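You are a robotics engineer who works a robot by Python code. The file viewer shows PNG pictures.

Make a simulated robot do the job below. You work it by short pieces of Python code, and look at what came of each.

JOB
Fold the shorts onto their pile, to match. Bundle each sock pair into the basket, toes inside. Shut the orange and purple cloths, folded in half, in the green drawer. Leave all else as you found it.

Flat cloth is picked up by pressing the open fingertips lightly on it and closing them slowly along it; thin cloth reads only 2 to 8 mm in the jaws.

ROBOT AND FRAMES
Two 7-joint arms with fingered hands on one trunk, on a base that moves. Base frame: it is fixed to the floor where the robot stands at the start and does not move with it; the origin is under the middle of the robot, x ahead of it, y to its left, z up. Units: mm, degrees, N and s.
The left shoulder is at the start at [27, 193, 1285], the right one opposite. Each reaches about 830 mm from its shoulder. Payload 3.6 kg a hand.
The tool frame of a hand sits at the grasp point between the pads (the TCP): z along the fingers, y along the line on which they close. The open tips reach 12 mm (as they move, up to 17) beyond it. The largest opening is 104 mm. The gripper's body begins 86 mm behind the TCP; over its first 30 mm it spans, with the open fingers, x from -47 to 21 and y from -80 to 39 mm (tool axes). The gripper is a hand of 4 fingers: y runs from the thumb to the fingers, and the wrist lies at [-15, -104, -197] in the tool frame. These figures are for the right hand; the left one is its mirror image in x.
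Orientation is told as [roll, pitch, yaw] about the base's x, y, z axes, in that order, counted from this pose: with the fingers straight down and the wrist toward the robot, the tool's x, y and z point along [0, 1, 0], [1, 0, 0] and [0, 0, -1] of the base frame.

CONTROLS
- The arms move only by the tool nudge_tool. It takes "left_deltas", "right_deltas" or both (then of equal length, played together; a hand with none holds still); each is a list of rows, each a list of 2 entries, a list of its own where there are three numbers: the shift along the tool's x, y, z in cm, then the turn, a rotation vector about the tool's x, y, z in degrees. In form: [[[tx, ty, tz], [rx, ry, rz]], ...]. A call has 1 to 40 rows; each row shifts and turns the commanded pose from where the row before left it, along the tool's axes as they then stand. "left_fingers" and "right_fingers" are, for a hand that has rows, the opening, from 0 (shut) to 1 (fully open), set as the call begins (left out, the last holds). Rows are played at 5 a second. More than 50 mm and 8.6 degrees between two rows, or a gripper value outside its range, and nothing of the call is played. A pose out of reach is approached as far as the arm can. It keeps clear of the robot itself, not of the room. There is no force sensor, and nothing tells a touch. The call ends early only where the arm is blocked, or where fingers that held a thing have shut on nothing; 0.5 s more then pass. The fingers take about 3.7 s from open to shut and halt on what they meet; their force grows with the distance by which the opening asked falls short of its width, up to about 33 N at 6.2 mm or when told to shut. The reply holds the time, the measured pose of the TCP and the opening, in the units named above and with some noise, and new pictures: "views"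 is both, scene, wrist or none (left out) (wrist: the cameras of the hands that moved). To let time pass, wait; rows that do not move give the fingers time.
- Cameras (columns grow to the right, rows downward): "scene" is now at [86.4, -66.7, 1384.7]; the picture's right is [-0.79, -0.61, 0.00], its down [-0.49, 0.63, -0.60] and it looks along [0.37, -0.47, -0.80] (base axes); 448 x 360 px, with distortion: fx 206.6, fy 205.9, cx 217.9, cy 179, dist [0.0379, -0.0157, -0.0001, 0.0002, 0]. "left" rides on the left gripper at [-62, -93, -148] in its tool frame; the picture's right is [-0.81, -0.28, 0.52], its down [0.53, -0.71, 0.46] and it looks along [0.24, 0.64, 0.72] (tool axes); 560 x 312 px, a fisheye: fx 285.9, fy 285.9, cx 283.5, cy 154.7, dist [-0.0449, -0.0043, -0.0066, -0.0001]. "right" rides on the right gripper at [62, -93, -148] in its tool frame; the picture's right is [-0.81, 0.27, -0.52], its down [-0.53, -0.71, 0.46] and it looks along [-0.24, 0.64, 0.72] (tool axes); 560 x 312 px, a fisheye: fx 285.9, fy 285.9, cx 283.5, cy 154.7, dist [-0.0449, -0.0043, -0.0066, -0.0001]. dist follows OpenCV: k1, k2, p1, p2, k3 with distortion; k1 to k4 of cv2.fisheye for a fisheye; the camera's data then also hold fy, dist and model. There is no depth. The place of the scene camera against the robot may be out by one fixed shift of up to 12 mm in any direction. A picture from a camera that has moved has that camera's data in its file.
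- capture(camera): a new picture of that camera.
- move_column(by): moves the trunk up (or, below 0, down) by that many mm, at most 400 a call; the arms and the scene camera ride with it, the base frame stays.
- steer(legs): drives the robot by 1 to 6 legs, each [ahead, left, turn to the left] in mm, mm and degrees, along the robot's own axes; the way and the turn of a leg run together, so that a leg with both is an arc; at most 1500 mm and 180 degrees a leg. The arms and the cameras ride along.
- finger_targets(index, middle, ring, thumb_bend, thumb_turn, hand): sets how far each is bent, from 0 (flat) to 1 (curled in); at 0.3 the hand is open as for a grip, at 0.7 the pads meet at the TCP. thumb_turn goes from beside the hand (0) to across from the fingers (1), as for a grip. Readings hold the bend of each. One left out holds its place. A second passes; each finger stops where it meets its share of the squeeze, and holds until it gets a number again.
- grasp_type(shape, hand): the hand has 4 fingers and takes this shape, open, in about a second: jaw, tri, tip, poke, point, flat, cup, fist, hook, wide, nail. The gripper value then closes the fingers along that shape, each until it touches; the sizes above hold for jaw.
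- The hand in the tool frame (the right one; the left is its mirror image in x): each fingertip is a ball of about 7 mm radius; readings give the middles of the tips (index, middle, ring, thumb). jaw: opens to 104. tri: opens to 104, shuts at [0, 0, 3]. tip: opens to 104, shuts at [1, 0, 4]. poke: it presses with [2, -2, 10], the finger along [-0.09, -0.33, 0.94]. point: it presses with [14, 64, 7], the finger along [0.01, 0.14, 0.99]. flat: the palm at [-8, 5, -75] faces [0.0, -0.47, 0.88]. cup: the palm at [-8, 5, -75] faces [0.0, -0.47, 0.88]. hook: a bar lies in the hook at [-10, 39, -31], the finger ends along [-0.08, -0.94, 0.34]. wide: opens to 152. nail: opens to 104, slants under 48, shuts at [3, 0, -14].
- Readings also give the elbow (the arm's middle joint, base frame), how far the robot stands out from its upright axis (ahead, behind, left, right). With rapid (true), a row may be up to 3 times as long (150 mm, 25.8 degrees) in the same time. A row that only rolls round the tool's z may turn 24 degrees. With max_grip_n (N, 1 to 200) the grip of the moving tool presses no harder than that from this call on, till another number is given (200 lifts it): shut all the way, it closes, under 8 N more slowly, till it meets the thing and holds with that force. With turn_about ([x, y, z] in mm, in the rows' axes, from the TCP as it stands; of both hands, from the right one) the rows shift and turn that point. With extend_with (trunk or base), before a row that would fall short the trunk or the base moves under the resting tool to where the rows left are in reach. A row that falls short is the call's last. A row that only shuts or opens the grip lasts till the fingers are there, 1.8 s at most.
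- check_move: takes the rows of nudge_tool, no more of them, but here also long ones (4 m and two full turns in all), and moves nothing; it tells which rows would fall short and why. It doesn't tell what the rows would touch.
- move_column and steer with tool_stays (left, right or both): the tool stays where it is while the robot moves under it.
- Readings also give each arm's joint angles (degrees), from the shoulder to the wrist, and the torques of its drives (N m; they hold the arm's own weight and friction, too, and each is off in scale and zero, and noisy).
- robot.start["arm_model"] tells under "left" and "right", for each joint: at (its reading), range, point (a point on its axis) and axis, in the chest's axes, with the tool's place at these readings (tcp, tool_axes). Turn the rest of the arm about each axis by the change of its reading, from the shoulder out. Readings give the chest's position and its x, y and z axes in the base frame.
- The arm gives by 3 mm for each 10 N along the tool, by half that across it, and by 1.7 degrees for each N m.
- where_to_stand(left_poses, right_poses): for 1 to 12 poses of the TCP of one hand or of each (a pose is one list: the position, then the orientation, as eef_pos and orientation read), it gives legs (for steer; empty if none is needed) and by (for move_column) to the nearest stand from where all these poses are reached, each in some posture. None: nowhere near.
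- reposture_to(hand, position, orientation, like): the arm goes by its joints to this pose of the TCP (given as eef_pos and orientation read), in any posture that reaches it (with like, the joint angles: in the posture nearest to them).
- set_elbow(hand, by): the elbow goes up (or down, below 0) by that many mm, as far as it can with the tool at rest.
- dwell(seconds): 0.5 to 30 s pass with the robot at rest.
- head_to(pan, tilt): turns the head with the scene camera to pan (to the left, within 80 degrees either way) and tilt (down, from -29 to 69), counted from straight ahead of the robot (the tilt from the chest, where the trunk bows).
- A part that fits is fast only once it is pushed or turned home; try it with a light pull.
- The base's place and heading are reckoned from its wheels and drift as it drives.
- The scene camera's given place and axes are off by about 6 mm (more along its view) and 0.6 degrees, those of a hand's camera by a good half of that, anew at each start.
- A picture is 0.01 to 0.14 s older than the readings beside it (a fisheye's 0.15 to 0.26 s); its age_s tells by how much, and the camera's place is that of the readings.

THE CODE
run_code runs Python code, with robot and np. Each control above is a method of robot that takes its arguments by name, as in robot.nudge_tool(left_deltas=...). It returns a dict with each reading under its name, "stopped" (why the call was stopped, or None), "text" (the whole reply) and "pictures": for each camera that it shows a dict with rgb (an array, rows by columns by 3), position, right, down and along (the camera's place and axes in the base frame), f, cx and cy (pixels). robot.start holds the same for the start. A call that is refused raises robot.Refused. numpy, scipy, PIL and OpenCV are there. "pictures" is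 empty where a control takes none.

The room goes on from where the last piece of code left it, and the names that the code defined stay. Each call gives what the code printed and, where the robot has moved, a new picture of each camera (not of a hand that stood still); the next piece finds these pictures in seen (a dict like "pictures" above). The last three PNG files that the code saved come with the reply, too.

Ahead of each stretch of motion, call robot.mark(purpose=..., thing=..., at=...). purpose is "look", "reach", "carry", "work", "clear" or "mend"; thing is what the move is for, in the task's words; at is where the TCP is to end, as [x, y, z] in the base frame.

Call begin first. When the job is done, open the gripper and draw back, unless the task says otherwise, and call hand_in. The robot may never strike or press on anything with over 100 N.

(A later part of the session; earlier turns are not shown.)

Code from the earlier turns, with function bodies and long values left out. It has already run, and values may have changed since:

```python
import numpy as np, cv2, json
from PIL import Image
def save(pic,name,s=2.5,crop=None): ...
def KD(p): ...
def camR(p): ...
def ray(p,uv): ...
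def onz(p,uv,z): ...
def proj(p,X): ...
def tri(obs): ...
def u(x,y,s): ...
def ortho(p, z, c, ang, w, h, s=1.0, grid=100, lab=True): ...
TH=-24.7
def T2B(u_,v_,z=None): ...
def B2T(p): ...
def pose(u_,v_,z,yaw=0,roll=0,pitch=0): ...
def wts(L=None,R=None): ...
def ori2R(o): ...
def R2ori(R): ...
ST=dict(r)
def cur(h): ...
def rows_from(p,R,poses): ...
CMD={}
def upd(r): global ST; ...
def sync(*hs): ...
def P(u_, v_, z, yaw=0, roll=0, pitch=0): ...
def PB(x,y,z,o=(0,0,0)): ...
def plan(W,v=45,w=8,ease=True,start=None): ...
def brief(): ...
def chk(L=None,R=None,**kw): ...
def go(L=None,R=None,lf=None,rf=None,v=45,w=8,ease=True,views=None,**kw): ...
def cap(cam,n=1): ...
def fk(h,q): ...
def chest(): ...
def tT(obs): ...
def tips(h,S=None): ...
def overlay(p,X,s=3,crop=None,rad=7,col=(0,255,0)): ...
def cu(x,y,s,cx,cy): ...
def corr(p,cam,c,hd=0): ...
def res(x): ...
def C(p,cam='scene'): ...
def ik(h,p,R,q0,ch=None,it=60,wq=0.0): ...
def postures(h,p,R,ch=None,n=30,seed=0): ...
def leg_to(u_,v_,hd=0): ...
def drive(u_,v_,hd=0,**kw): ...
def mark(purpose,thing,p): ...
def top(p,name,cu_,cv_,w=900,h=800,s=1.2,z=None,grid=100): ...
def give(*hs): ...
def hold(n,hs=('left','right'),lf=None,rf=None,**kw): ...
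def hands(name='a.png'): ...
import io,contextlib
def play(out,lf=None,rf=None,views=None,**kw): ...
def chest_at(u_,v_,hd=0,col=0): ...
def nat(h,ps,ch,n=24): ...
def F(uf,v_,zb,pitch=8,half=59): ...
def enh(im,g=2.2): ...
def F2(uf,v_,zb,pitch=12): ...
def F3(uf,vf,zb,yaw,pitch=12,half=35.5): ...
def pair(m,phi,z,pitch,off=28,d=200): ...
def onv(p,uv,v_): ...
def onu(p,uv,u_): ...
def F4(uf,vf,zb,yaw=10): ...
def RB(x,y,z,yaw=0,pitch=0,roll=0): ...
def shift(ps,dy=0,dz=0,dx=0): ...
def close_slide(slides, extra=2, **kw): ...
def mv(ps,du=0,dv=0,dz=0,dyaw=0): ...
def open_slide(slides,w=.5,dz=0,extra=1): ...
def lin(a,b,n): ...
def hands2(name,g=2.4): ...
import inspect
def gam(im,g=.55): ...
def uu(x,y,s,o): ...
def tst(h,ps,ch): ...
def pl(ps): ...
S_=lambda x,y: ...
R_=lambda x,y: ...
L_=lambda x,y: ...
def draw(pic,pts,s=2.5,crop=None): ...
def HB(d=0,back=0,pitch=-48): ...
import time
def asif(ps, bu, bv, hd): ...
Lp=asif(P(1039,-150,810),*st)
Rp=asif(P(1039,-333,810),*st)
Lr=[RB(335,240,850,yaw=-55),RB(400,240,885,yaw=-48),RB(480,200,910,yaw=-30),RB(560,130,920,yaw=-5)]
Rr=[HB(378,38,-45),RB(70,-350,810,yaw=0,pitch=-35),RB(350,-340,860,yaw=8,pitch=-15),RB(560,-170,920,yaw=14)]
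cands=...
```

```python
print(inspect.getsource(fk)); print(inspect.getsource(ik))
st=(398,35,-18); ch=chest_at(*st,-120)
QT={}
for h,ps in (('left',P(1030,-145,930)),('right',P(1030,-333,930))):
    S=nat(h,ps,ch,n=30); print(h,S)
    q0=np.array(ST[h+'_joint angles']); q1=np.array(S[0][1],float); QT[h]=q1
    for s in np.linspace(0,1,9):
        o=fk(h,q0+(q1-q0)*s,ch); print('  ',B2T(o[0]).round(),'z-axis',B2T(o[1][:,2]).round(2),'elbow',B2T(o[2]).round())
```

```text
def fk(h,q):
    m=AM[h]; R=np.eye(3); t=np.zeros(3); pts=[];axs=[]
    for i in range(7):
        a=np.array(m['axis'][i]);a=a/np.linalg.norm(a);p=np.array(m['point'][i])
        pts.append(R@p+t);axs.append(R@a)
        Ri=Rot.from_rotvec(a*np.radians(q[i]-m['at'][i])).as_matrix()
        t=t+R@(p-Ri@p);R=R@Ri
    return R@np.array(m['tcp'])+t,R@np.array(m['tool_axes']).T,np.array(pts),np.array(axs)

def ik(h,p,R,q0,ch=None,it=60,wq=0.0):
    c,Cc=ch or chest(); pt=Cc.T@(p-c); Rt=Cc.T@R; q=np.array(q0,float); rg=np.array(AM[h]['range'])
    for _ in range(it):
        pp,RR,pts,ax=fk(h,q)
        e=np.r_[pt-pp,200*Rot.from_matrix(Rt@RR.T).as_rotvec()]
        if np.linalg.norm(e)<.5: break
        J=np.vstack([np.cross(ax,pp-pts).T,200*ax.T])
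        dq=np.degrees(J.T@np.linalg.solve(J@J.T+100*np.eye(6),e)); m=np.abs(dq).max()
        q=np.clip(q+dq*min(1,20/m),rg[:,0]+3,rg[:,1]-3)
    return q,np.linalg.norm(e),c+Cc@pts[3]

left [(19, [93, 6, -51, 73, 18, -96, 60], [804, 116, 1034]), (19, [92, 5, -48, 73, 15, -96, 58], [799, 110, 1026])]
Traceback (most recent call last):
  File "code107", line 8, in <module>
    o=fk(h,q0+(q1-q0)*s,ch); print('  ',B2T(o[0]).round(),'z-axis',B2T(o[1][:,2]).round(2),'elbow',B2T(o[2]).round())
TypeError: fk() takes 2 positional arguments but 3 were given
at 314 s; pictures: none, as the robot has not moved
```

```python
def fkw(h,q,ch):
    pp,RR,pts,ax=fk(h,q); return ch[0]+ch[1]@pp, ch[1]@RR, (ch[0]+pts@ch[1].T)
def simj(h,q0,q1,ch):
    for s in np.linspace(0,1,9):
        o=fkw(h,q0+(q1-q0)*s,ch); print('  ',B2T(o[0]).round(),'z-axis',B2T(o[1][:,2]).round(2),'elbow',B2T(o[2][3]).round())
for h,ps in (('left',P(1030,-145,930)),('right',P(1030,-333,930))):
    S=nat(h,ps,ch,n=30); print(h,S)
    q0=np.array(ST[h+'_joint angles']); q1=np.array(S[0][1],float); QT[h]=q1
    simj(h,q0,q1,ch)
```

```text
left [(19, [93, 6, -51, 73, 18, -96, 60], [804, 116, 1034]), (19, [92, 5, -48, 73, 15, -96, 58], [799, 110, 1026])]
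   [968.  -8. 921.] z-axis [-0. -0. -1.] elbow [ 809.  298. 1244.]
   [1070.  183.  993.] z-axis [ 0.2   0.1  -0.98] elbow [ 751.  388. 1258.]
   [1078.  358. 1012.] z-axis [ 0.23  0.16 -0.96] elbow [ 690.  454. 1224.]
   [1043.  459.  956.] z-axis [ 0.15  0.11 -0.98] elbow [ 650.  484. 1150.]
   [1019.  454.  860.] z-axis [ 0.05 -0.02 -1.  ] elbow [ 645.  471. 1062.]
   [1025.  351.  781.] z-axis [-0.07 -0.16 -0.98] elbow [677. 416. 989.]
   [1047.  188.  766.] z-axis [-0.16 -0.21 -0.96] elbow [730. 328. 956.]
   [1055.   11.  821.] z-axis [-0.17 -0.14 -0.98] elbow [780. 222. 973.]
   [1030. -142.  926.] z-axis [-0.01  0.   -1.  ] elbow [ 804.  116. 1033.]
right [(51, [105, 28, -66, 60, 63, -62, 12], [639, -373, 1095]), (46, [122, 29, -101, 60, 87, -47, 17], [640, -381, 1161])]
   [ 877. -294.  920.] z-axis [-0.  0. -1.] elbow [ 570. -390. 1308.]
   [ 862. -483. 1006.] z-axis [ 0.15 -0.17 -0.97] elbow [ 475. -430. 1317.]
   [ 787. -620. 1038.] z-axis [ 0.18 -0.24 -0.95] elbow [ 392. -456. 1283.]
   [ 718. -690. 1001.] z-axis [ 0.18 -0.2  -0.96] elbow [ 343. -471. 1216.]
   [ 706. -694.  923.] z-axis [ 0.18 -0.06 -0.98] elbow [ 341. -477. 1138.]
   [ 760. -642.  853.] z-axis [ 0.16  0.1  -0.98] elbow [ 386. -472. 1072.]
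   [ 855. -553.  828.] z-axis [ 0.1   0.2  -0.98] elbow [ 465. -456. 1038.]
   [ 954. -445.  857.] z-axis [ 0.03  0.17 -0.98] elbow [ 557. -424. 1047.]
   [1029. -339.  929.] z-axis [-0. -0. -1.] elbow [ 638. -375. 1095.]
at 314 s; pictures: none, as the robot has not moved
```

```python
def quiet(L=None,R=None,**kw):
    f=io.StringIO()
    with contextlib.redirect_stdout(f): ok=chk(L,R,**kw)
    return ok,f.getvalue()
res={'left':[],'right':[]}
t0=time.time()
for h,sg,pe in (('left',1,Lp),('right',-1,Rp)):
    for (x,y,z) in [(400,230,850),(360,200,820),(340,250,800),(400,300,810),(420,380,830),(330,300,790),(300,330,790)]:
        for yw in (-15,-45):
            W_=[RB(440,sg*(150+y)/2,905 if h=='right' else 890,yaw=sg*(yw-10)/2),RB(x,sg*y,z,yaw=sg*yw),RB(440,sg*150,min(z+20,840),yaw=sg*-10),RB(560,sg*120,920,yaw=5),mv(pe,dz=110),pe]
            ok,tx=quiet(**{'L' if h=='left' else 'R':W_})
            print(h,x,y,z,yw,ok,'' if ok else tx[:110].replace('\n',' '))
print(time.time()-t0)
```

```text
left 400 230 850 -15 False 20 rows: left hand would fall short: row 14, 15, 16, 17, 18, 19, 20 (row 14: joint 1, 2 at its end (1 is at th
left 400 230 850 -45 False 24 rows: left hand would fall short: row 18, 19, 20, 21, 22, 23, 24 (row 18: joint 1, 2 at its end (1 is at th
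left 360 200 820 -15 False 21 rows: left hand would fall short: row 6, 15, 16, 17, 18, 19, 20, 21 (row 6: joint 4 at its end (1 is at the
left 360 200 820 -45 False 24 rows: left hand would fall short: row 18, 19, 20, 21, 22, 23, 24 (row 18: joint 1, 2 at its end (1 is at th
left 340 250 800 -15 False 24 rows: left hand would fall short: row 18, 19, 20, 21, 22, 23, 24 (row 18: joint 1, 2 at its end (1 is at th
left 340 250 800 -45 True 
left 400 300 810 -15 False 24 rows: left hand would fall short: row 18, 19, 20, 21, 22, 23, 24 (row 18: joint 2 at its end (1 is at the s
left 400 300 810 -45 False 25 rows: left hand would fall short: row 19, 20, 21, 22, 23, 24, 25 (row 19: joint 2 at its end (1 is at the s
left 420 380 830 -15 True 
left 420 380 830 -45 True 
left 330 300 790 -15 True 
left 330 300 790 -45 True 
left 300 330 790 -15 True 
left 300 330 790 -45 True 
right 400 230 850 -15 False 21 rows: right hand would fall short: row 16, 17, 19, 20, 21 (row 16: joint 1, 2 at its end (1 is at the shoul
right 400 230 850 -45 False 24 rows: right hand would fall short: row 19, 20, 21, 22, 23, 24 (row 19: joint 1, 2 at its end (1 is at the s
right 360 200 820 -15 False 22 rows: right hand would fall short: row 6, 17, 18, 20, 21, 22 (row 6: joint 4 at its end (1 is at the should
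right 360 200 820 -45 False 25 rows: right hand would fall short: row 20, 21, 23, 24, 25 (row 20: joint 1, 2 at its end (1 is at the shoul
right 340 250 800 -15 False 25 rows: right hand would fall short: row 20, 21, 23, 24, 25 (row 20: joint 1, 2 at its end (1 is at the shoul
right 340 250 800 -45 False 26 rows: right hand would fall short: row 21, 22, 24, 25 (row 21: joint 2 at its end (1 is at the shoulder); s
right 400 300 810 -15 False 25 rows: right hand would fall short: row 20, 21, 23, 24, 25 (row 20: joint 2 at its end (1 is at the shoulder
right 400 300 810 -45 False 26 rows: right hand would fall short: row 21, 22, 24, 25, 26 (row 21: joint 1, 2 at its end (1 is at the shoul
right 420 380 830 -15 True 
right 420 380 830 -45 True 
right 330 300 790 -15 True 
right 330 300 790 -45 True 
right 300 330 790 -15 True 
right 300 330 790 -45 True 
6.829868316650391
at 314 s; pictures: scene
```

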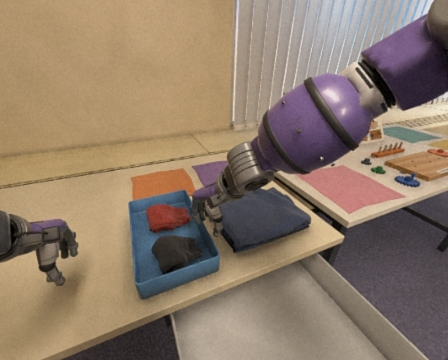

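```python
for (x,y,z) in [(440,400,880),(430,390,860),(420,380,835)]:
    Lr=[RB(470,270,905,yaw=-12),RB(x,y,z,yaw=-15),RB(455,300,max(z,855),yaw=-10),RB(590,210,905,yaw=0)]
    Rr=[RB(465,-275,915,yaw=18),RB(x,-y,z,yaw=15),RB(445,-320,max(z,880),yaw=15),RB(560,-270,935,yaw=15)]
    print(x,y,z,quiet(Lr+[mv(Lp,dz=90),Lp],Rr+[mv(Rp,dz=90),Rp]))
```

```text
440 400 880 (False, '24 rows: left hand would fall short: row 19, 20, 21, 22, 23, 24 (row 19: joint 1, 2 at its end (1 is at the shoulder); short by 42.0 mm and 3.0 degrees; another posture of the arm reaches the last pose; with extend_with the robot looks for a place from which the rows are in reach)\n')
430 390 860 (True, '24 rows: every row is in reach\n')
420 380 835 (True, '25 rows: every row is in reach\n')
at 314 s; pictures: scene
```

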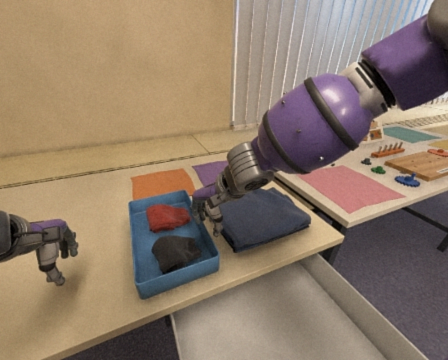

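```python
mark('mend','orange cloth',Lr[-1])
go(Lr,Rr); brief(); print(B2T(ST['left_elbow']),B2T(ST['right_elbow']))
chk([mv(Lp,dz=90),Lp],[mv(Rp,dz=90),Rp])
def legs_via(pts):
    b=np.array(ST['robot x, y, heading'],float); L=[]
    for (u_,v_,hd) in pts:
        d=T2B(u_,v_)-b[:2]; a=np.radians(b[2]); d=np.array([[np.cos(a),np.sin(a)],[-np.sin(a),np.cos(a)]])@d; th=np.radians(TH+hd-b[2])
        if abs(th)>1e-3:
            V=np.array([[np.sin(th),-(1-np.cos(th))],[1-np.cos(th),np.sin(th)]])/th; d=np.linalg.solve(V,d)
        L.append([float(d[0]),float(d[1]),float(np.degrees(th))]); b=np.r_[T2B(u_,v_),TH+hd]
    return L
print(legs_via([(60,50,0),(398,38,-18)]))
```

```text
left T[628.8, 79.0, 905.1] o[-0.3, -0.3, 0.2] w49.2 j[-33, 134, 42, 104, 60, -41, 76]
right T[602.2, -400.1, 933.9] o[0.1, -0.2, 15.3] w48.6 j[-16, 131, 22, 106, 81, -22, 43]
base T[40.0, -134.0] hd 0.4 chest T[99.0, -138.0, 1164.0] tilt 29.2 trunk [-388.0, 148.0] out [650.0, 260.0, 480.0, 500.0] t=317.8
[ 333.84503701  262.52141105 1241.        ] [ 288.34939242 -557.51648217 1285.        ]
11 rows: left hand would fall short: row 4, 5, 6, 7, 8, 9, 10 (row 4: joint 1, 2 at its end (1 is at the shoulder); short by 32.0 mm and 2.0 degrees; another posture of the arm reaches the last pose; with extend_with the robot looks for a place from which the rows are in reach)
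right hand would fall short: row 6, 7, 9, 10, 11 (row 6: joint 2 at its end (1 is at the shoulder); short by 16.0 mm and 0.0 degrees; another posture of the arm reaches the last pose; with extend_with the robot looks for a place from which the rows are in reach)
[[20.491496796741142, 184.13024605292367, -0.3999999999999986], [337.10043343125176, 41.19177462061084, -18.000000000000004]]
at 318 s; pictures: scene, right, left
```

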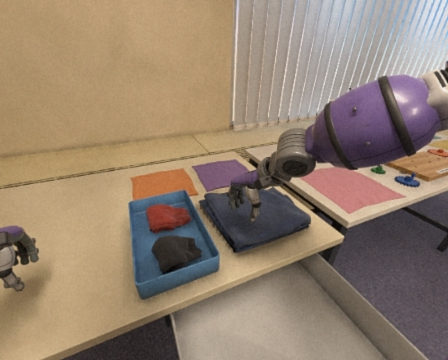

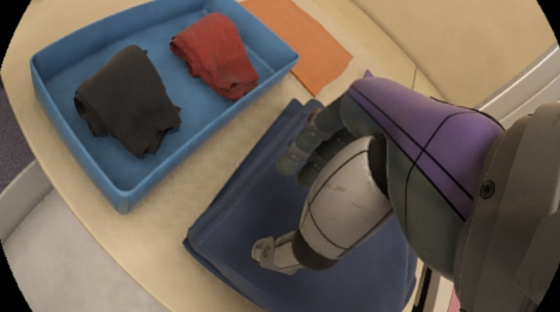

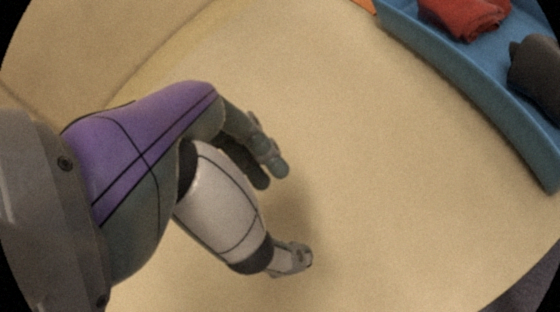

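```python
Le=mv(Lp,dz=85); Re=mv(Rp,dz=105)
print('direct',quiet([Le],[Re]))
for h,sg,pe in (('left',1,Le),('right',-1,Re)):
    for (x,y,z) in [(480,330,900),(450,330,900),(420,300,900),(400,260,900),(440,380,900),(440,380,870),(420,380,835),(380,330,850)]:
        W_=[RB(x,sg*y,z,yaw=sg*-15),RB(520,sg*(y+100)/2,915,yaw=5),pe]
        if h=='right': W_=[RB(max(x,470),sg*(y+270)/2,920,yaw=15)]+W_
        ok,tx=quiet(**{'L' if h=='left' else 'R':W_})
        print(h,x,y,z,ok,tx[:120].replace('\n',' '))
```

```text
direct (False, '6 rows: left hand would fall short: row 4, 5, 6 (row 4: joint 1, 2 at its end (1 is at the shoulder); short by 33.0 mm and 3.0 degrees; another posture of the arm reaches the last pose; with extend_with the robot looks for a place from which the rows are in reach)\nright hand would fall short: row 5, 6 (row 5: joint 2 at its end (1 is at the shoulder); short by 7.0 mm and 0.0 degrees; another posture of the arm reaches the last pose; with extend_with the robot looks for a place from which the rows are in reach)\n')
left 480 330 900 False 19 rows: left hand would fall short: row 16, 17, 18, 19 (row 16: joint 1, 2 at its end (1 is at the shoulder); short by 
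left 450 330 900 False 21 rows: left hand would fall short: row 18, 19, 20, 21 (row 18: joint 1, 2 at its end (1 is at the shoulder); short by 
left 420 300 900 False 22 rows: left hand would fall short: row 19, 20, 21, 22 (row 19: joint 1, 2 at its end (1 is at the shoulder); short by 
left 400 260 900 False 21 rows: left hand would fall short: row 18, 19, 20, 21 (row 18: joint 1, 2 at its end (1 is at the shoulder); short by 
left 440 380 900 True 26 rows: every row is in reach 
left 440 380 870 True 26 rows: every row is in reach 
left 420 380 835 True 28 rows: every row is in reach 
left 380 330 850 False 27 rows: left hand would fall short: row 24, 25, 26, 27 (row 24: joint 1, 2 at its end (1 is at the shoulder); short by 
right 480 330 900 False 14 rows: right hand would fall short: row 13, 14 (row 13: joint 2 at its end (1 is at the shoulder); short by 8.0 mm and
right 450 330 900 False 14 rows: right hand would fall short: row 13, 14 (row 13: joint 1, 2 at its end (1 is at the shoulder); short by 8.0 mm 
right 420 300 900 False 15 rows: right hand would fall short: row 14, 15 (row 14: joint 1, 2 at its end (1 is at the shoulder); short by 10.0 mm
right 400 260 900 False 14 rows: right hand would fall short: row 13, 14 (row 13: joint 1, 2 at its end (1 is at the shoulder); short by 10.0 mm
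right 440 380 900 True 16 rows: every row is in reach 
right 440 380 870 True 17 rows: every row is in reach 
right 420 380 835 True 19 rows: every row is in reach 
right 380 330 850 True 18 rows: every row is in reach
at 318 s; pictures: scene
```

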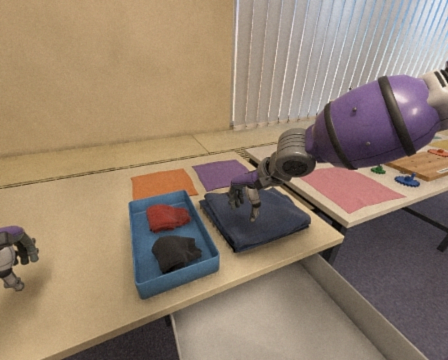

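```python
for (x,y,z) in [(440,400,925),(430,420,925),(440,440,925),(420,400,915)]:
    L1=[RB(x,y,min(z,890),yaw=-10)]; R1=[RB(x,-y,z,yaw=15)]
    print(x,y,z,quiet(L1+[RB(540,230,900,yaw=5),Le,Lp],R1+[RB(560,-280,930,yaw=16),Re,Rp]))
```

```text
440 400 925 (False, '31 rows: right hand would fall short: row 25, 26, 29, 30 (row 25: joint 2 at its end (1 is at the shoulder); short by 16.0 mm and 0.0 degrees; another posture of the arm reaches the last pose; with extend_with the robot looks for a place from which the rows are in reach)\n')
430 420 925 (False, '32 rows: left hand would fall short: row 24, 25, 26, 27, 28, 29, 30, 31 (row 24: joint 1, 2 at its end (1 is at the shoulder); short by 32.0 mm and 1.0 degrees; another posture of the arm reaches the last pose; with extend_with the robot looks for a place from which the rows are in reach)\nright hand would fall short: row 26, 27, 29, 30, 31, 32 (row 26: joint 1, 2 at its end (1 is at the shoulder); short by 14.0 mm and 0.0 degrees; another posture of the arm reaches the last pose; with extend_with the robot looks for a place from which the rows are in reach)\n')
440 440 925 (False, '33 rows: right hand would fall short: row 27, 28, 30, 31, 32, 33 (row 27: joint 2 at its end (1 is at the shoulder); short by 14.0 mm and 0.0 degrees; another posture of the arm reaches the last pose; with extend_with the robot looks for a place from which the rows are in reach)\n')
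420 400 915 (True, '32 rows: every row is in reach\n')
at 318 s; pictures: scene
```

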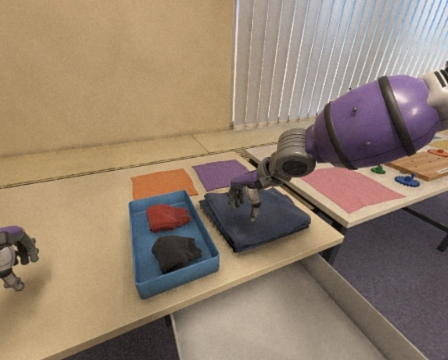

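```python
L1=[RB(400,400,865,yaw=-10)]; R1=[RB(470,-340,930,yaw=15),RB(390,-400,912,yaw=15)]
L1=[RB(480,320,890,yaw=-6)]+L1
if chk(L1,R1):
    mark('mend','orange cloth',L1[-1]); go(L1,R1); brief(); print(ST['left_elbow'],ST['right_elbow'])
    for h in ('left','right'):
        for s in postures(h,*cur(h),n=14)[:8]: print(h,s)
```

```text
8 rows: every row is in reach
left T[437.8, 268.8, 864.1] o[0.1, -0.2, -9.6] w49.2 j[-16, 66, 40, 121, 67, -54, 6]
right T[433.2, -531.9, 910.7] o[0.3, -0.2, 15.5] w48.6 j[40, 118, -43, 124, 96, -13, 4]
base T[40.0, -134.0] hd 0.4 chest T[99.0, -138.0, 1164.0] tilt 29.2 trunk [-388.0, 148.0] out [460.0, 260.0, 550.0, 550.0] t=319.9
[191.0, 294.0, 1062.0] [-154.0, -605.0, 1287.0]
left (22, [31, 113, -41, 122, -126, 12, -133], [267, 261, 1261])
left (22, [19, 120, -36, 122, 3, -6, 104], [288, 234, 1291])
left (22, [17, 122, -35, 122, -13, -6, 121], [292, 228, 1296])
left (21, [23, 31, 37, 122, 51, -94, -17], [196, 164, 896])
left (18, [25, 28, 38, 122, 49, -97, -20], [201, 148, 887])
left (14, [74, 104, -71, 122, -110, 27, -158], [232, 294, 1195])
left (10, [32, 21, 42, 122, 43, -105, -27], [214, 103, 871])
left (10, [24, 30, 37, 122, -129, 95, 162], [197, 159, 893])
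right (20, [27, 127, -39, 124, -28, 2, 134], [-113, -598, 1326])
right (19, [26, 128, -39, 124, -4, 2, 110], [-110, -598, 1329])
right (17, [24, 39, 38, 124, 61, -98, -14], [-118, -539, 921])
right (17, [24, 39, 38, 124, 61, -98, -14], [-118, -539, 921])
right (17, [23, 130, -38, 124, -128, -4, -125], [-98, -595, 1336])
right (4, [22, 40, 38, 124, -117, 96, 168], [-127, -543, 928])
right (3, [112, -11, 94, 124, -51, -112, -123], [262, -451, 1116])
right (3, [112, -11, 94, 124, -51, -112, -123], [262, -451, 1116])
at 320 s; pictures: scene, right, left
```

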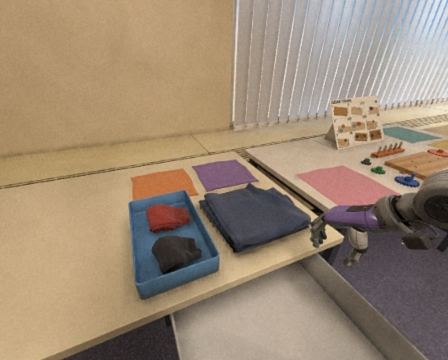

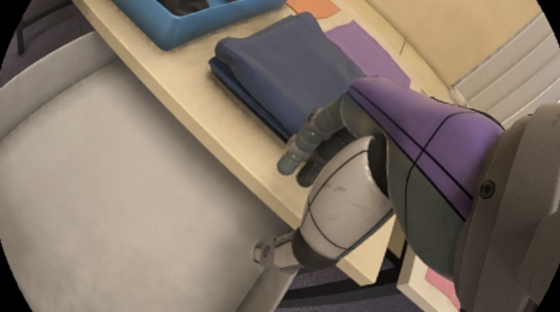

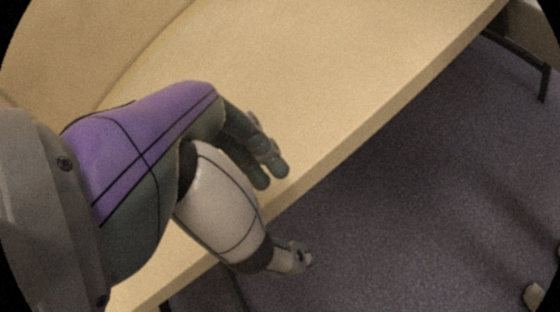

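```python
ch0=chest(); q0=np.array(ST['right_joint angles'],float)
best=[]
for tgt in [(560,-270,960),(600,-230,950),(650,-200,950),(600,-300,980),(690,-160,940),(520,-330,960)]:
    ps=RB(*tgt,yaw=15)
    for s in postures('right',*ps,n=24):
        q1=np.array(s[1],float)
        if q1[1]>85 or q1[5]>0 or s[0]<15: continue
        X=np.array([fkw('right',q0+(q1-q0)*k,ch0)[0] for k in np.linspace(0,1,15)])
        d=X[-1]-X[0]; d/=np.linalg.norm(d); dev=np.linalg.norm((X-X[0])-np.outer((X-X[0])@d,d),axis=1).max()
        best.append((round(dev),round(X[:,2].min()),tgt,s[1],s[2][2]))
for b_ in sorted(best)[:14]: print(b_)
```

```text
(20, 907, (520, -330, 960), [62, 65, -18, 111, 67, -77, 13], 1052)
(22, 906, (520, -330, 960), [60, 61, -14, 111, 65, -80, 11], 1036)
(24, 907, (520, -330, 960), [60, 60, -12, 111, 64, -81, 11], 1032)
(30, 897, (560, -270, 960), [73, 52, -27, 107, 57, -84, 17], 1027)
(30, 898, (560, -270, 960), [76, 55, -32, 107, 60, -80, 19], 1042)
(30, 899, (560, -270, 960), [73, 51, -26, 107, 57, -84, 17], 1026)
(31, 898, (560, -270, 960), [74, 52, -28, 107, 58, -83, 17], 1031)
(39, 907, (600, -300, 980), [80, 47, -26, 94, 58, -85, 7], 1037)
(39, 907, (600, -300, 980), [82, 50, -30, 94, 60, -82, 9], 1048)
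(39, 908, (600, -300, 980), [83, 51, -31, 94, 61, -82, 9], 1050)
(40, 907, (600, -300, 980), [82, 49, -29, 94, 59, -83, 9], 1045)
(43, 891, (600, -230, 950), [78, 41, -29, 99, 49, -86, 16], 1011)
(44, 889, (600, -230, 950), [79, 42, -32, 99, 51, -84, 17], 1018)
(44, 891, (600, -230, 950), [80, 43, -33, 99, 52, -83, 17], 1022)
at 320 s; pictures: none, as the robot has not moved
```

```python
q0=np.array(ST['left_joint angles'],float); best=[]
for tgt in [(590,230,920),(570,250,930),(600,200,920)]:
    ps=RB(*tgt,yaw=0)
    for s in postures('left',*ps,n=30):
        q1=np.array(s[1],float)
        if q1[1]>80 or q1[5]>0 or s[0]<15 or s[2][2]<1000: continue
        X=np.array([fkw('left',q0+(q1-q0)*k,ch0)[0] for k in np.linspace(0,1,15)])
        d=X[-1]-X[0]; d/=np.linalg.norm(d); dev=np.linalg.norm((X-X[0])-np.outer((X-X[0])@d,d),axis=1).max()
        best.append((round(dev),round(X[:,2].min()),tgt,s[1],s[2][2]))
for b_ in sorted(best)[:6]: print(b_)
ps=RB(560,-270,960,yaw=15); mark('reach','orange cloth',ps)
r=upd(robot.reposture_to(hand='right',position=pl(ps)[:3],orientation=pl(ps)[3:],like=[76,55,-32,107,60,-80,19])); print(r['stopped']); sync(); brief(); print(ST['right_elbow'])
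print(quiet([RB(590,230,920)]+[Le,Lp],[RB(600,-250,950,yaw=15),Re,Rp]))
```

```text
(39, 847, (570, 250, 930), [73, 50, -34, 109, 45, -85, 36], 1019)
(39, 849, (570, 250, 930), [73, 50, -33, 109, 44, -85, 36], 1017)
(40, 846, (570, 250, 930), [70, 46, -28, 109, 42, -88, 33], 1002)
(42, 850, (570, 250, 930), [82, 56, -47, 109, 49, -79, 42], 1054)
(48, 836, (590, 230, 920), [76, 45, -37, 104, 42, -84, 36], 1012)
(48, 838, (590, 230, 920), [77, 46, -38, 104, 42, -84, 37], 1016)
None
left T[437.4, 268.9, 864.6] o[0.2, -0.1, -9.6] w49.2 j[-17, 66, 40, 121, 67, -54, 6]
right T[602.1, -400.9, 959.9] o[0.0, 0.1, 15.3] w48.6 j[76, 54, -31, 106, 59, -80, 18]
base T[40.0, -134.0] hd 0.4 chest T[99.0, -138.0, 1164.0] tilt 29.2 trunk [-388.0, 148.0] out [630.0, 260.0, 550.0, 520.0] t=322.3
[11.0, -638.0, 1040.0]
(True, '17 rows: every row is in reach\n')
at 322 s; pictures: scene, right
```

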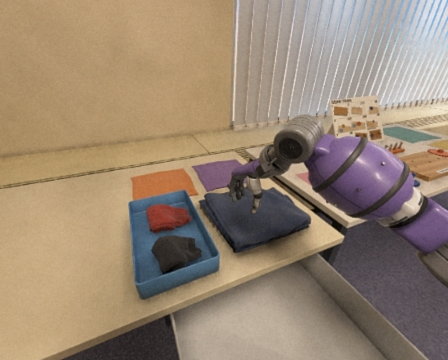

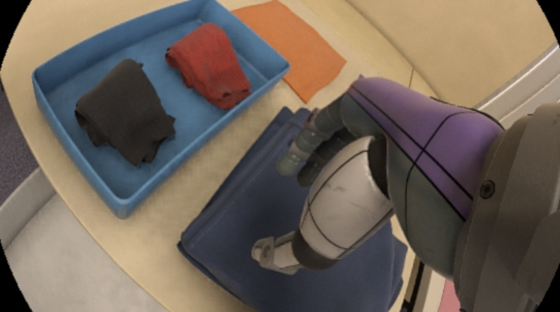

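```python
ps=RB(570,250,930,yaw=0); mark('reach','orange cloth',ps)
r=upd(robot.reposture_to(hand='left',position=pl(ps)[:3],orientation=pl(ps)[3:],like=[73,50,-34,109,45,-85,36])); print(r['stopped']); sync(); brief()
ok=chk([Le,Lp],[Re,Rp])
if ok:
    mark('reach','orange cloth',P(1039,-240,930))
    r=upd(robot.steer(legs=legs_via([(50,50,0),(395,40,-18)]))); print(r['stopped'], r['text'][:400]); sync(); brief()
    upd(robot.head_to(pan=-6,tilt=15))
    p=C(cap('scene',5)); PS2=p; save(p,'a.png',2.4); top(p,'b.png',1000,-330,760,480,1.5,z=802,grid=50)
```

```text
None
left T[608.0, 120.4, 929.8] o[0.2, 0.0, 0.4] w49.2 j[72, 49, -32, 108, 44, -85, 35]
right T[602.2, -400.6, 959.9] o[0.0, 0.1, 15.3] w48.6 j[76, 54, -31, 106, 59, -80, 18]
base T[40.0, -134.0] hd 0.4 chest T[99.0, -138.0, 1164.0] tilt 29.2 trunk [-388.0, 148.0] out [630.0, 260.0, 500.0, 520.0] t=325.7
13 rows: every row is in reach
None time_s: 330.1
left_eef_pos: [978.3, -336.2, 929.8]
left_orientation: [0.0, 0.1, -42.4]
left_width: 49.2
left_shape: jaw
left_bend: [0.51, 0.51, 0.51, 0.51, 1.0]
left_fingertips: [[-5.6, 32.2, 3.2], [10.7, 32.0, 5.0], [28.0, 33.6, -0.3], [-0.1, -33.7, 3.1]]
left_joint angles: [72.8, 49.3, -32.4, 108.8, 44.3, -85.4, 35.4]
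left_joint torques: [12.94, 6.76, 6.36, 2.49, -0.32, 0.51, 0.18]
left_elbow: [
left T[1029.3, 103.4, 929.8] o[0.0, 0.1, -17.7] w49.2 j[72, 49, -32, 108, 44, -85, 35]
right T[862.5, -389.8, 959.7] o[0.0, 0.1, -2.7] w48.6 j[76, 54, -31, 106, 59, -80, 18]
base T[415.0, 31.0] hd -18.1 chest T[465.0, 16.0, 1164.0] tilt 29.2 trunk [-388.0, 148.0] out [630.0, 260.0, 500.0, 520.0] t=330.1
at 331 s; pictures: scene, right, left, a.png, b.png
```

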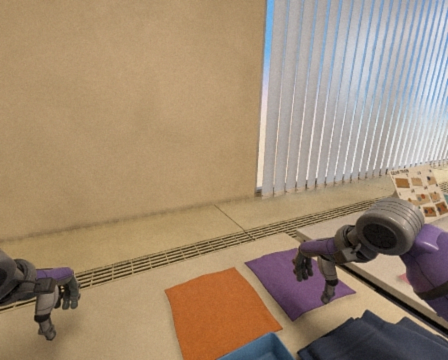

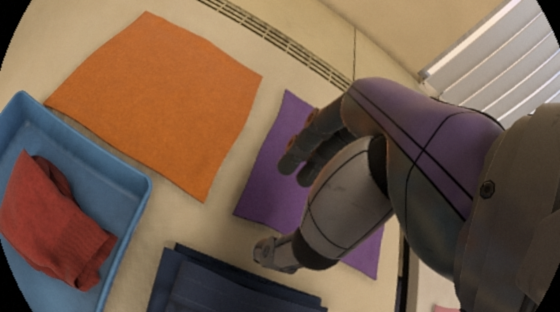

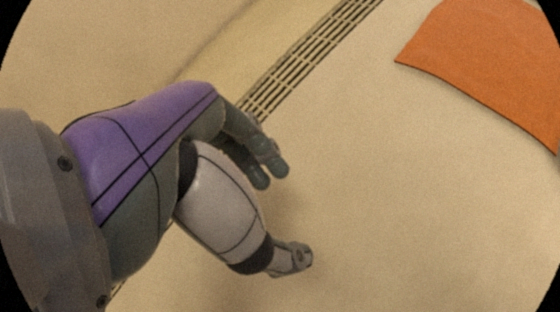

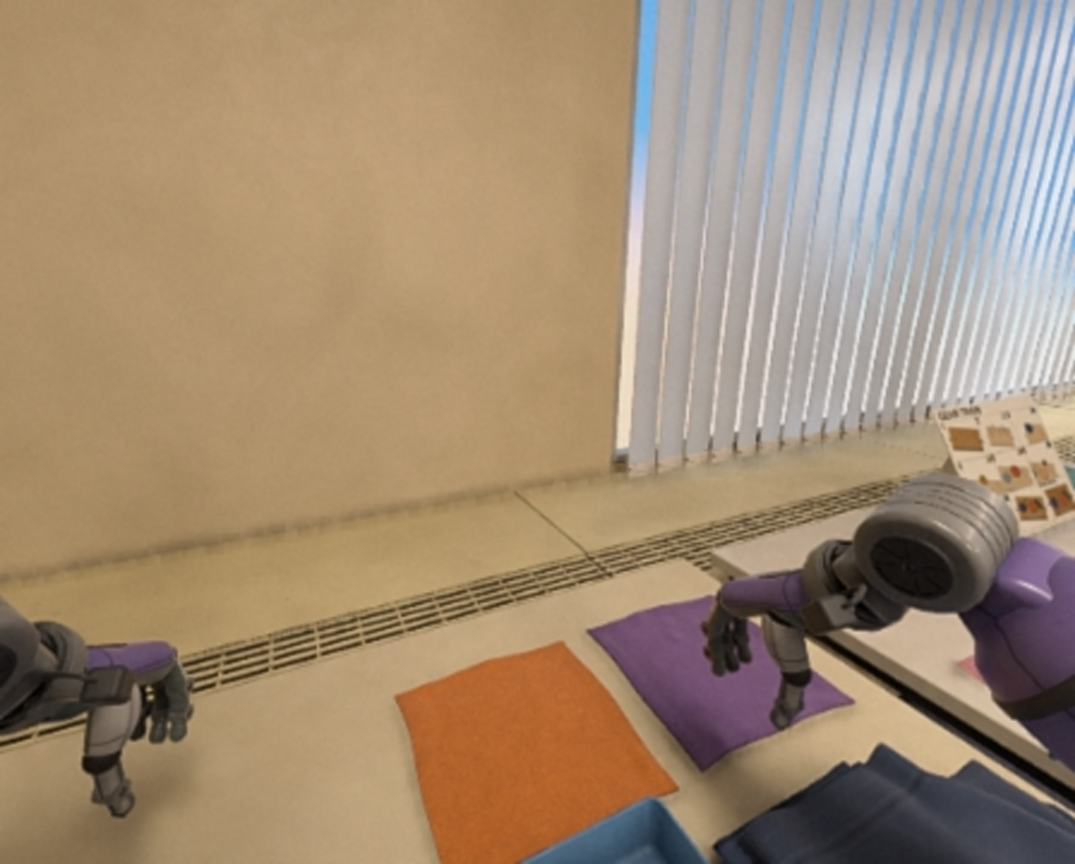

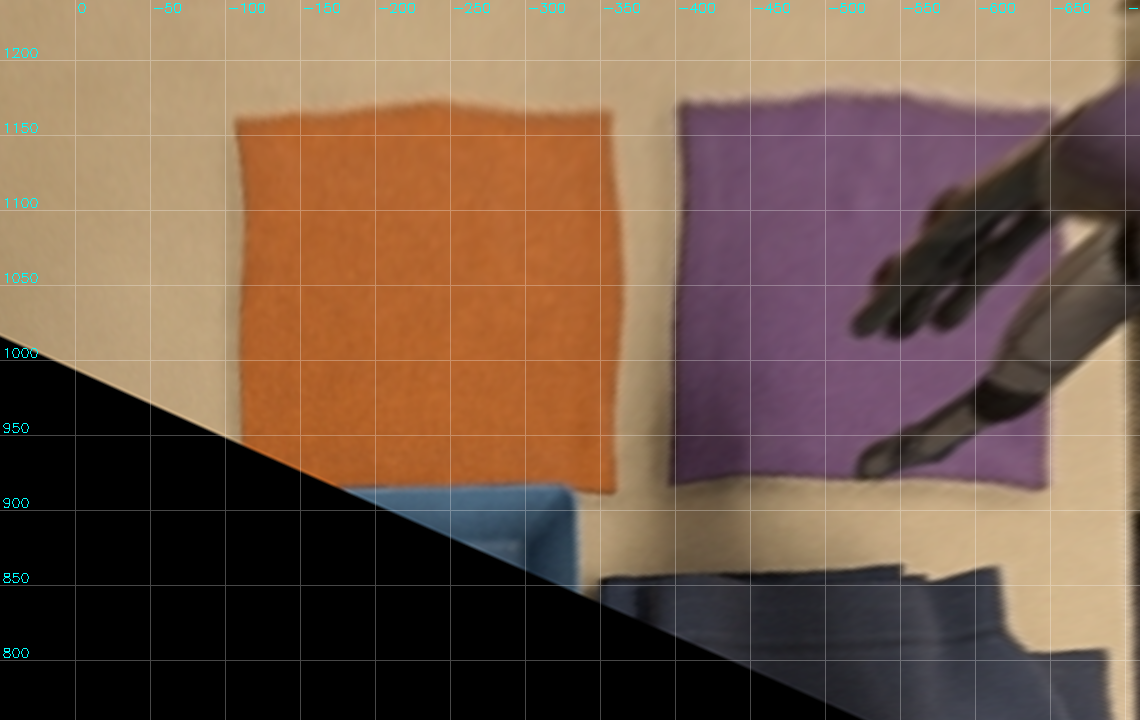

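```python
PR2=C(cap('right',5),'right'); PL2=C(cap('left',5),'left')
def outline(pic,col,cu,cv_,z=802,w=340,h=340,s=2.):
    im=ortho(pic,z,T2B(cu,cv_),TH,w,h,s,0); hsv=cv2.cvtColor(im,cv2.COLOR_RGB2HSV).astype(int)
    if col=='o': m=(hsv[...,0]<16)&(hsv[...,0]>6)&(hsv[...,1]>150)
    else: m=(hsv[...,0]>130)&(hsv[...,0]<172)&(hsv[...,1]>35)
    m=cv2.morphologyEx(m.astype(np.uint8),cv2.MORPH_OPEN,np.ones((3,3),np.uint8))
    n,lab,st_,_=cv2.connectedComponentsWithStats(m); m=(lab==1+np.argmax(st_[1:,4]))
    ii,jj=np.nonzero(m); U=cu+(h*s/2-ii)/s; V=cv_+(w*s/2-jj)/s
    cs=[(round(U[k],1),round(V[k],1)) for k in (np.argmax(U+V),np.argmax(U-V),np.argmax(-U-V),np.argmax(-U+V))]
    prof=[(int(v0),round(U[abs(V-v0)<2].min()),round(U[abs(V-v0)<2].max())) for v0 in np.linspace(V.max()-15,V.min()+15,7)]
    print('corners FL,FR,NR,NL',cs,'centroid',round(U.mean(),1),round(V.mean(),1)); print('  v,umin,umax',prof)
    return im
a=outline(PR2,'o',1035,-235); b=outline(PS2,'o',1035,-235); c=outline(PL2,'o',1035,-235)
Image.fromarray(np.hstack([a,b])).save('a.png')
print(tT([(PR2,(146.5,10.5)),(PS2,u(395,697,2.4)),(PL2,(394,61))]),tT([(PR2,(262,76.5)),(PS2,u(563,641,2.4))]),tT([(PR2,(203,203)),(PS2,u(678,790,2.4))]))
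```

```text
corners FL,FR,NR,NL [(np.float64(1154.5), np.float64(-112.0)), (np.float64(1161.0), np.float64(-356.5)), (np.float64(910.0), np.float64(-362.5)), (np.float64(904.5), np.float64(-113.5))] centroid 1036.2 -238.9
  v,umin,umax [(-127, 904, 1156), (-164, 910, 1160), (-202, 912, 1164), (-239, 912, 1168), (-277, 913, 1164), (-314, 914, 1160), (-352, 910, 1161)]
corners FL,FR,NR,NL [(np.float64(1158.5), np.float64(-109.5)), (np.float64(1163.0), np.float64(-354.0)), (np.float64(913.0), np.float64(-359.0)), (np.float64(942.5), np.float64(-111.5))] centroid 1042.5 -237.2
  v,umin,umax [(-123, 936, 1160), (-160, 920, 1162), (-198, 918, 1167), (-236, 918, 1171), (-274, 920, 1166), (-311, 920, 1163), (-349, 912, 1164)]
corners FL,FR,NR,NL [(np.float64(1156.5), np.float64(-114.5)), (np.float64(1166.5), np.float64(-285.0)), (np.float64(990.5), np.float64(-382.0)), (np.float64(904.0), np.float64(-116.0))] centroid 1040.9 -227.2
  v,umin,umax [(-128, 904, 1158), (-168, 915, 1160), (-208, 926, 1166), (-247, 934, 1169), (-287, 942, 1164), (-327, 957, 1101), (-367, 981, 1052)]
([1155.9, -110.9, 803.2], [1.9, 3.6, 2.2]) ([1164.4, -358.7, 800.5], [0.4, 0.4]) ([914.7, -364.0, 792.6], [1.4, 1.4])
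at 331 s; pictures: a.png
```

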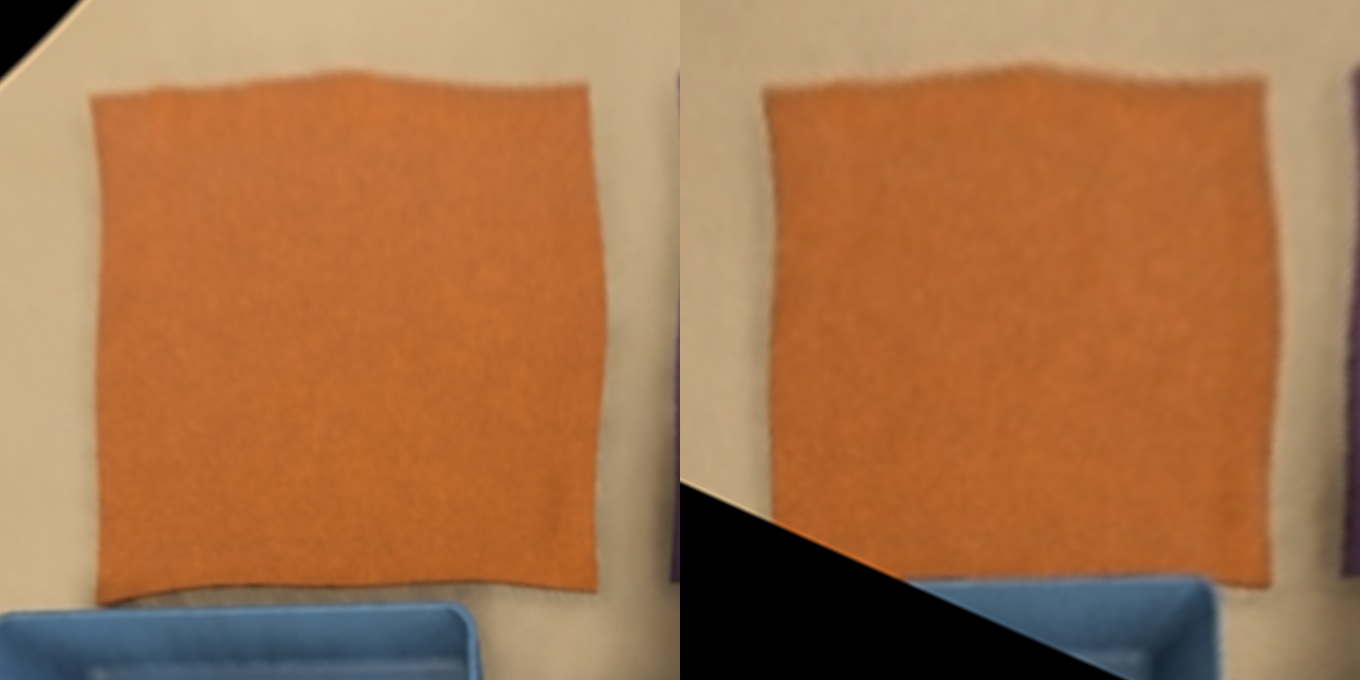

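```python
OL=P(1035,-149,816,yaw=.9); OR=P(1038,-332,816,yaw=.9)
Lw=[P(1034,-90,885,yaw=-3),mv(OL,dz=25),OL]; Rw=[P(1000,-345,905,yaw=0),mv(OR,dz=25),OR]
if chk(Lw+[mv(OL,dz=-6),mv(OL,dz=150)],Rw+[mv(OR,dz=-6),mv(OR,dz=150)]):
    mark('reach','orange cloth',mv(OL,dz=-5))
    go(Lw,Rw,lf=.43,rf=.43,v=[40,30,12]); give(); brief(); print(B2T(ST['left_elbow']),B2T(ST['right_elbow']))
    go([mv(OL,dz=-5)],[mv(OR,dz=-5)],v=3); give()
    l=C(cap('left',3),'left'); r=C(cap('right',3),'right')
    Image.fromarray(np.hstack([ortho(l,802,T2B(1035,-235),TH,340,340,1.7,50),ortho(r,802,T2B(1035,-235),TH,340,340,1.7,50)])).save('a.png')
```

```text
22 rows: every row is in reach
left cmd z 816.0 err [ 0.5 -0.6  0.4] w 44.8 tq [18.82, -1.84, 3.26, 5.53, -0.61, 0.31, 0.17] tipz [3.9, 3.9, -0.1, 3.5] tipy [29.1, 29.1, 30.5, -29.8]
right cmd z 816.0 err [-1.   0.6  0.3] w 45.0 tq [25.02, 2.5, 4.28, 5.63, -0.12, 0.57, -0.05] tipz [4.5, 3.6, -0.4, 2.7] tipy [29.6, 31.4, 30.0, -30.2]
left T[1035.5, -149.6, 816.4] o[-0.2, 0.0, 0.8] w44.8 j[82, 4, -53, 68, 9, -84, 63]
right T[1037.0, -331.4, 816.3] o[0.0, 0.0, 0.7] w45.0 j[85, 20, -44, 56, 45, -58, 1]
base T[415.0, 31.0] hd -18.1 chest T[465.0, 16.0, 1164.0] tilt 29.2 trunk [-388.0, 148.0] out [770.0, 260.0, 270.0, 360.0] t=334.5
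[789.93735559 115.67183859 981.        ] [ 643.57842423 -339.09410474 1006.        ]
left cmd z 811.0 err [ 0.3 -0.6  3. ] w 45.0 tq [15.28, -1.59, 3.01, 3.79, -0.15, 0.02, 0.14] tipz [3.9, 3.9, -0.1, 3.5] tipy [29.1, 29.1, 30.5, -29.8]
right cmd z 811.0 err [-0.6  0.7  3.2] w 45.2 tq [21.4, 1.46, 3.47, 4.21, -0.11, 0.33, -0.11] tipz [4.5, 3.6, -0.4, 2.7] tipy [29.6, 31.4, 30.0, -30.2]
at 335 s; pictures: scene, right, left, a.png
```

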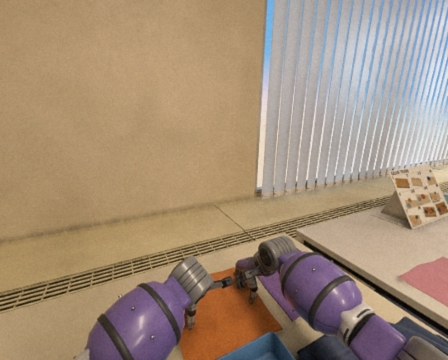

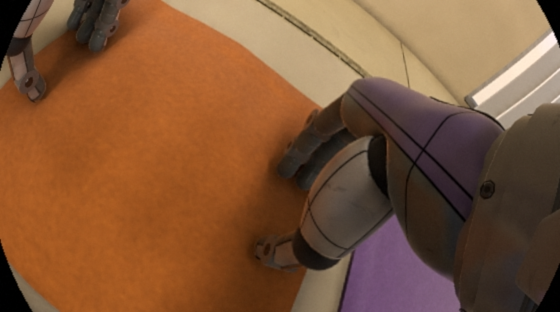

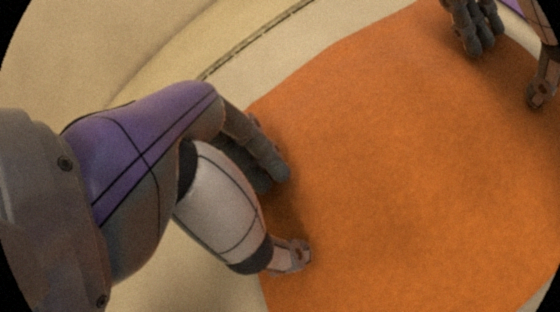

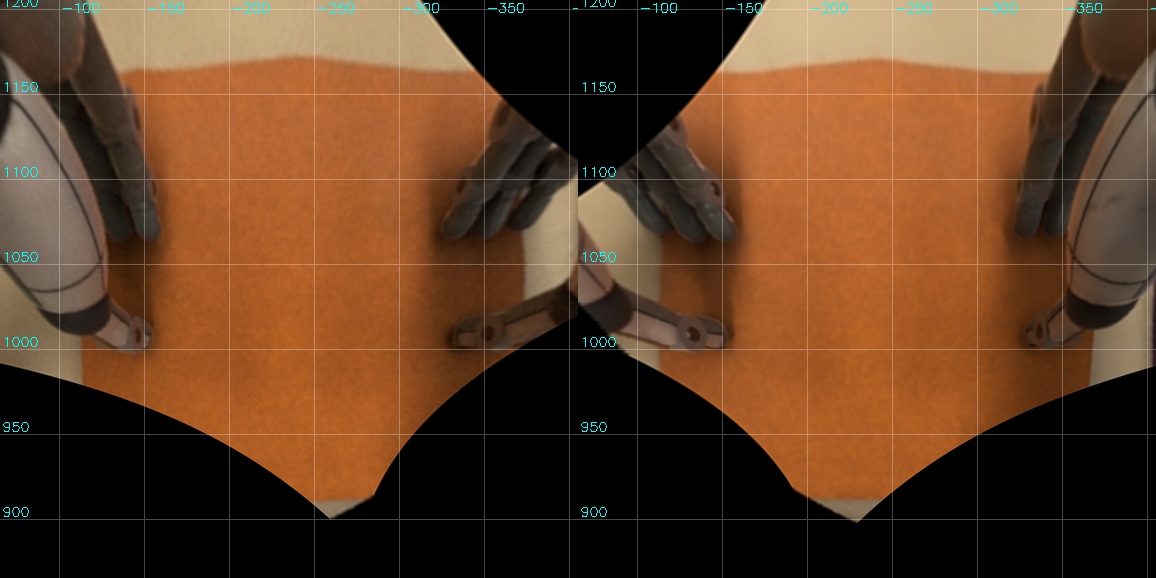

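```python
mark('work','orange cloth',CMD['left'])
hold(10,lf=0,rf=0,max_grip_n=18); give()
l=C(cap('left',3),'left'); r=C(cap('right',3),'right')
Image.fromarray(np.hstack([ortho(l,802,T2B(1035,-235),TH,340,340,1.7,50),ortho(r,802,T2B(1035,-235),TH,340,340,1.7,50)])).save('a.png')
```

```text
left cmd z 811.0 err [-0.1 -0.8  4.5] w 0.0 tq [14.19, -1.14, 3.1, 2.61, -0.09, 0.0, 0.11] tipz [5.3, 4.3, 0.1, 4.2] tipy [4.2, 2.9, 0.1, -12.9]
right cmd z 811.0 err [-0.6  0.7  4.7] w 0.0 tq [20.33, 1.66, 2.89, 3.91, 0.0, 0.12, -0.11] tipz [5.1, 3.8, -0.1, 3.5] tipy [4.9, 4.5, 0.5, -12.0]
at 340 s; pictures: scene, right, left, a.png
```

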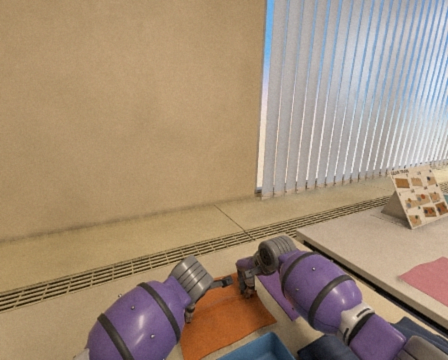

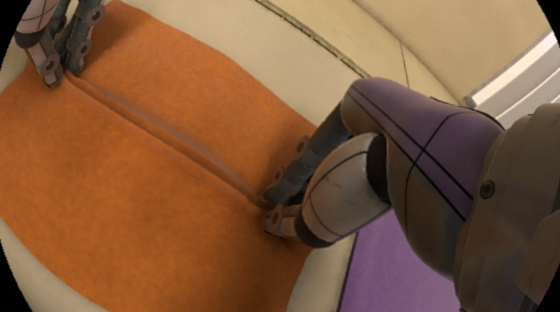

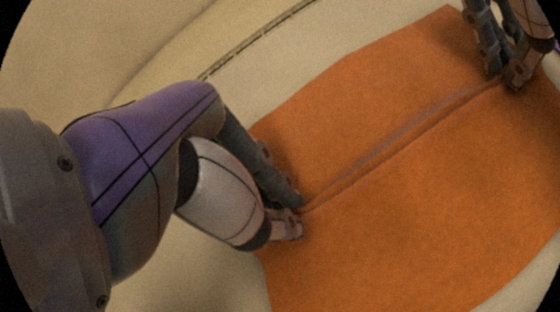

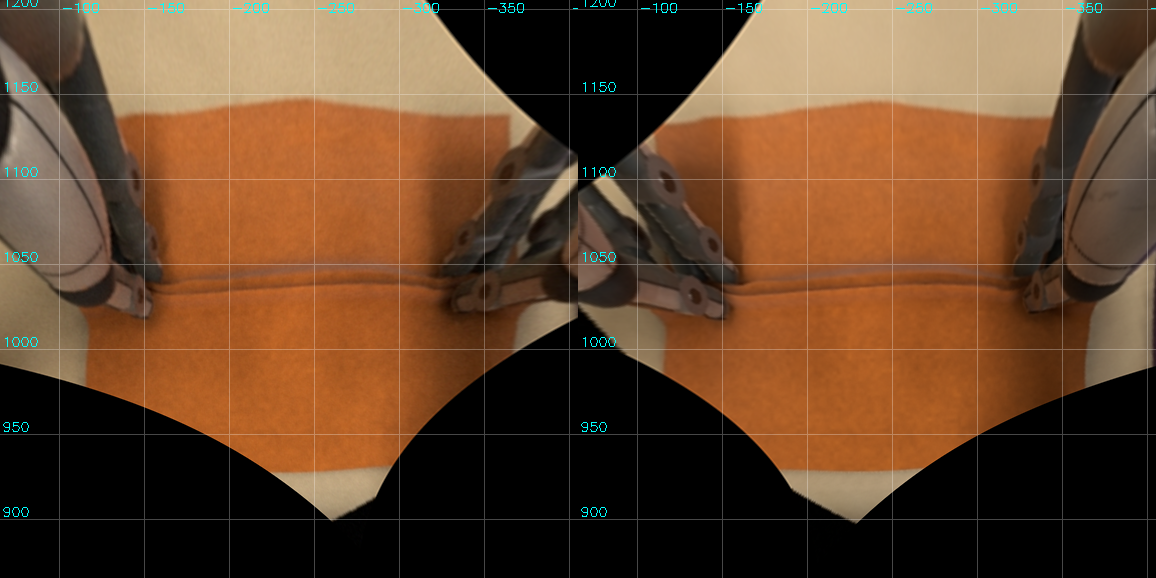

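```python
DP=183.
def two(x,y,z,pitch=0,d=DP): return RB(x,y+d/2,z,pitch=pitch),RB(x,y-d/2,z,pitch=pitch)
a,b=two(600,0,955)
Lw=[mv(OL,dz=20),mv(OL,dz=90),mv(OL,dz=125,du=-10,dv=15),a]; Rw=[mv(OR,dz=20),mv(OR,dz=90),mv(OR,dz=125,du=-10,dv=15),b]
out=plan({'left':Lw,'right':Rw},v=[10,20,25,25]); print([round(float(np.linalg.norm(x[0]-y[0])),1) for x,y in zip(out['left'],out['right'])])
if chk(Lw,Rw,v=[10,20,25,25]):
    mark('carry','orange cloth',a)
    go(Lw,Rw,v=[10,20,25,25]); brief(); give()
    upd(robot.head_to(pan=0,tilt=40))
    p=C(cap('scene',4)); save(p,'a.png',4,crop=(90,90,360,300))
```

```text
[183.0, 183.0, 183.0, 183.0, 183.0, 183.0, 183.1, 183.1, 182.4, 181.2, 180.5, 181.6, 183.0]
13 rows: every row is in reach
left T[1014.2, -68.6, 955.2] o[0.2, 0.1, -18.1] w0.0 j[88, 23, -46, 98, 32, -96, 45]
right T[956.6, -242.1, 955.3] o[-0.2, 0.0, -18.1] w0.0 j[87, 25, -46, 99, 32, -96, 45]
base T[415.0, 31.0] hd -18.1 chest T[465.0, 16.0, 1164.0] tilt 29.2 trunk [-388.0, 148.0] out [650.0, 260.0, 380.0, 380.0] t=342.7
left cmd z 955.0 err [ 0.  -0.3  0.2] w 0.0 tq [17.84, 0.98, 5.14, 2.59, -0.57, 0.14, 0.1] tipz [5.1, 4.3, 0.1, 3.8] tipy [4.7, 2.9, 0.1, -12.8]
right cmd z 955.0 err [-0.8  0.1  0.3] w 0.0 tq [23.24, 1.3, 5.38, 3.41, -0.88, 0.25, -0.15] tipz [5.1, 3.8, -0.1, 2.6] tipy [4.9, 4.5, 0.5, -11.9]
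at 344 s; pictures: scene, right, left, a.png
```

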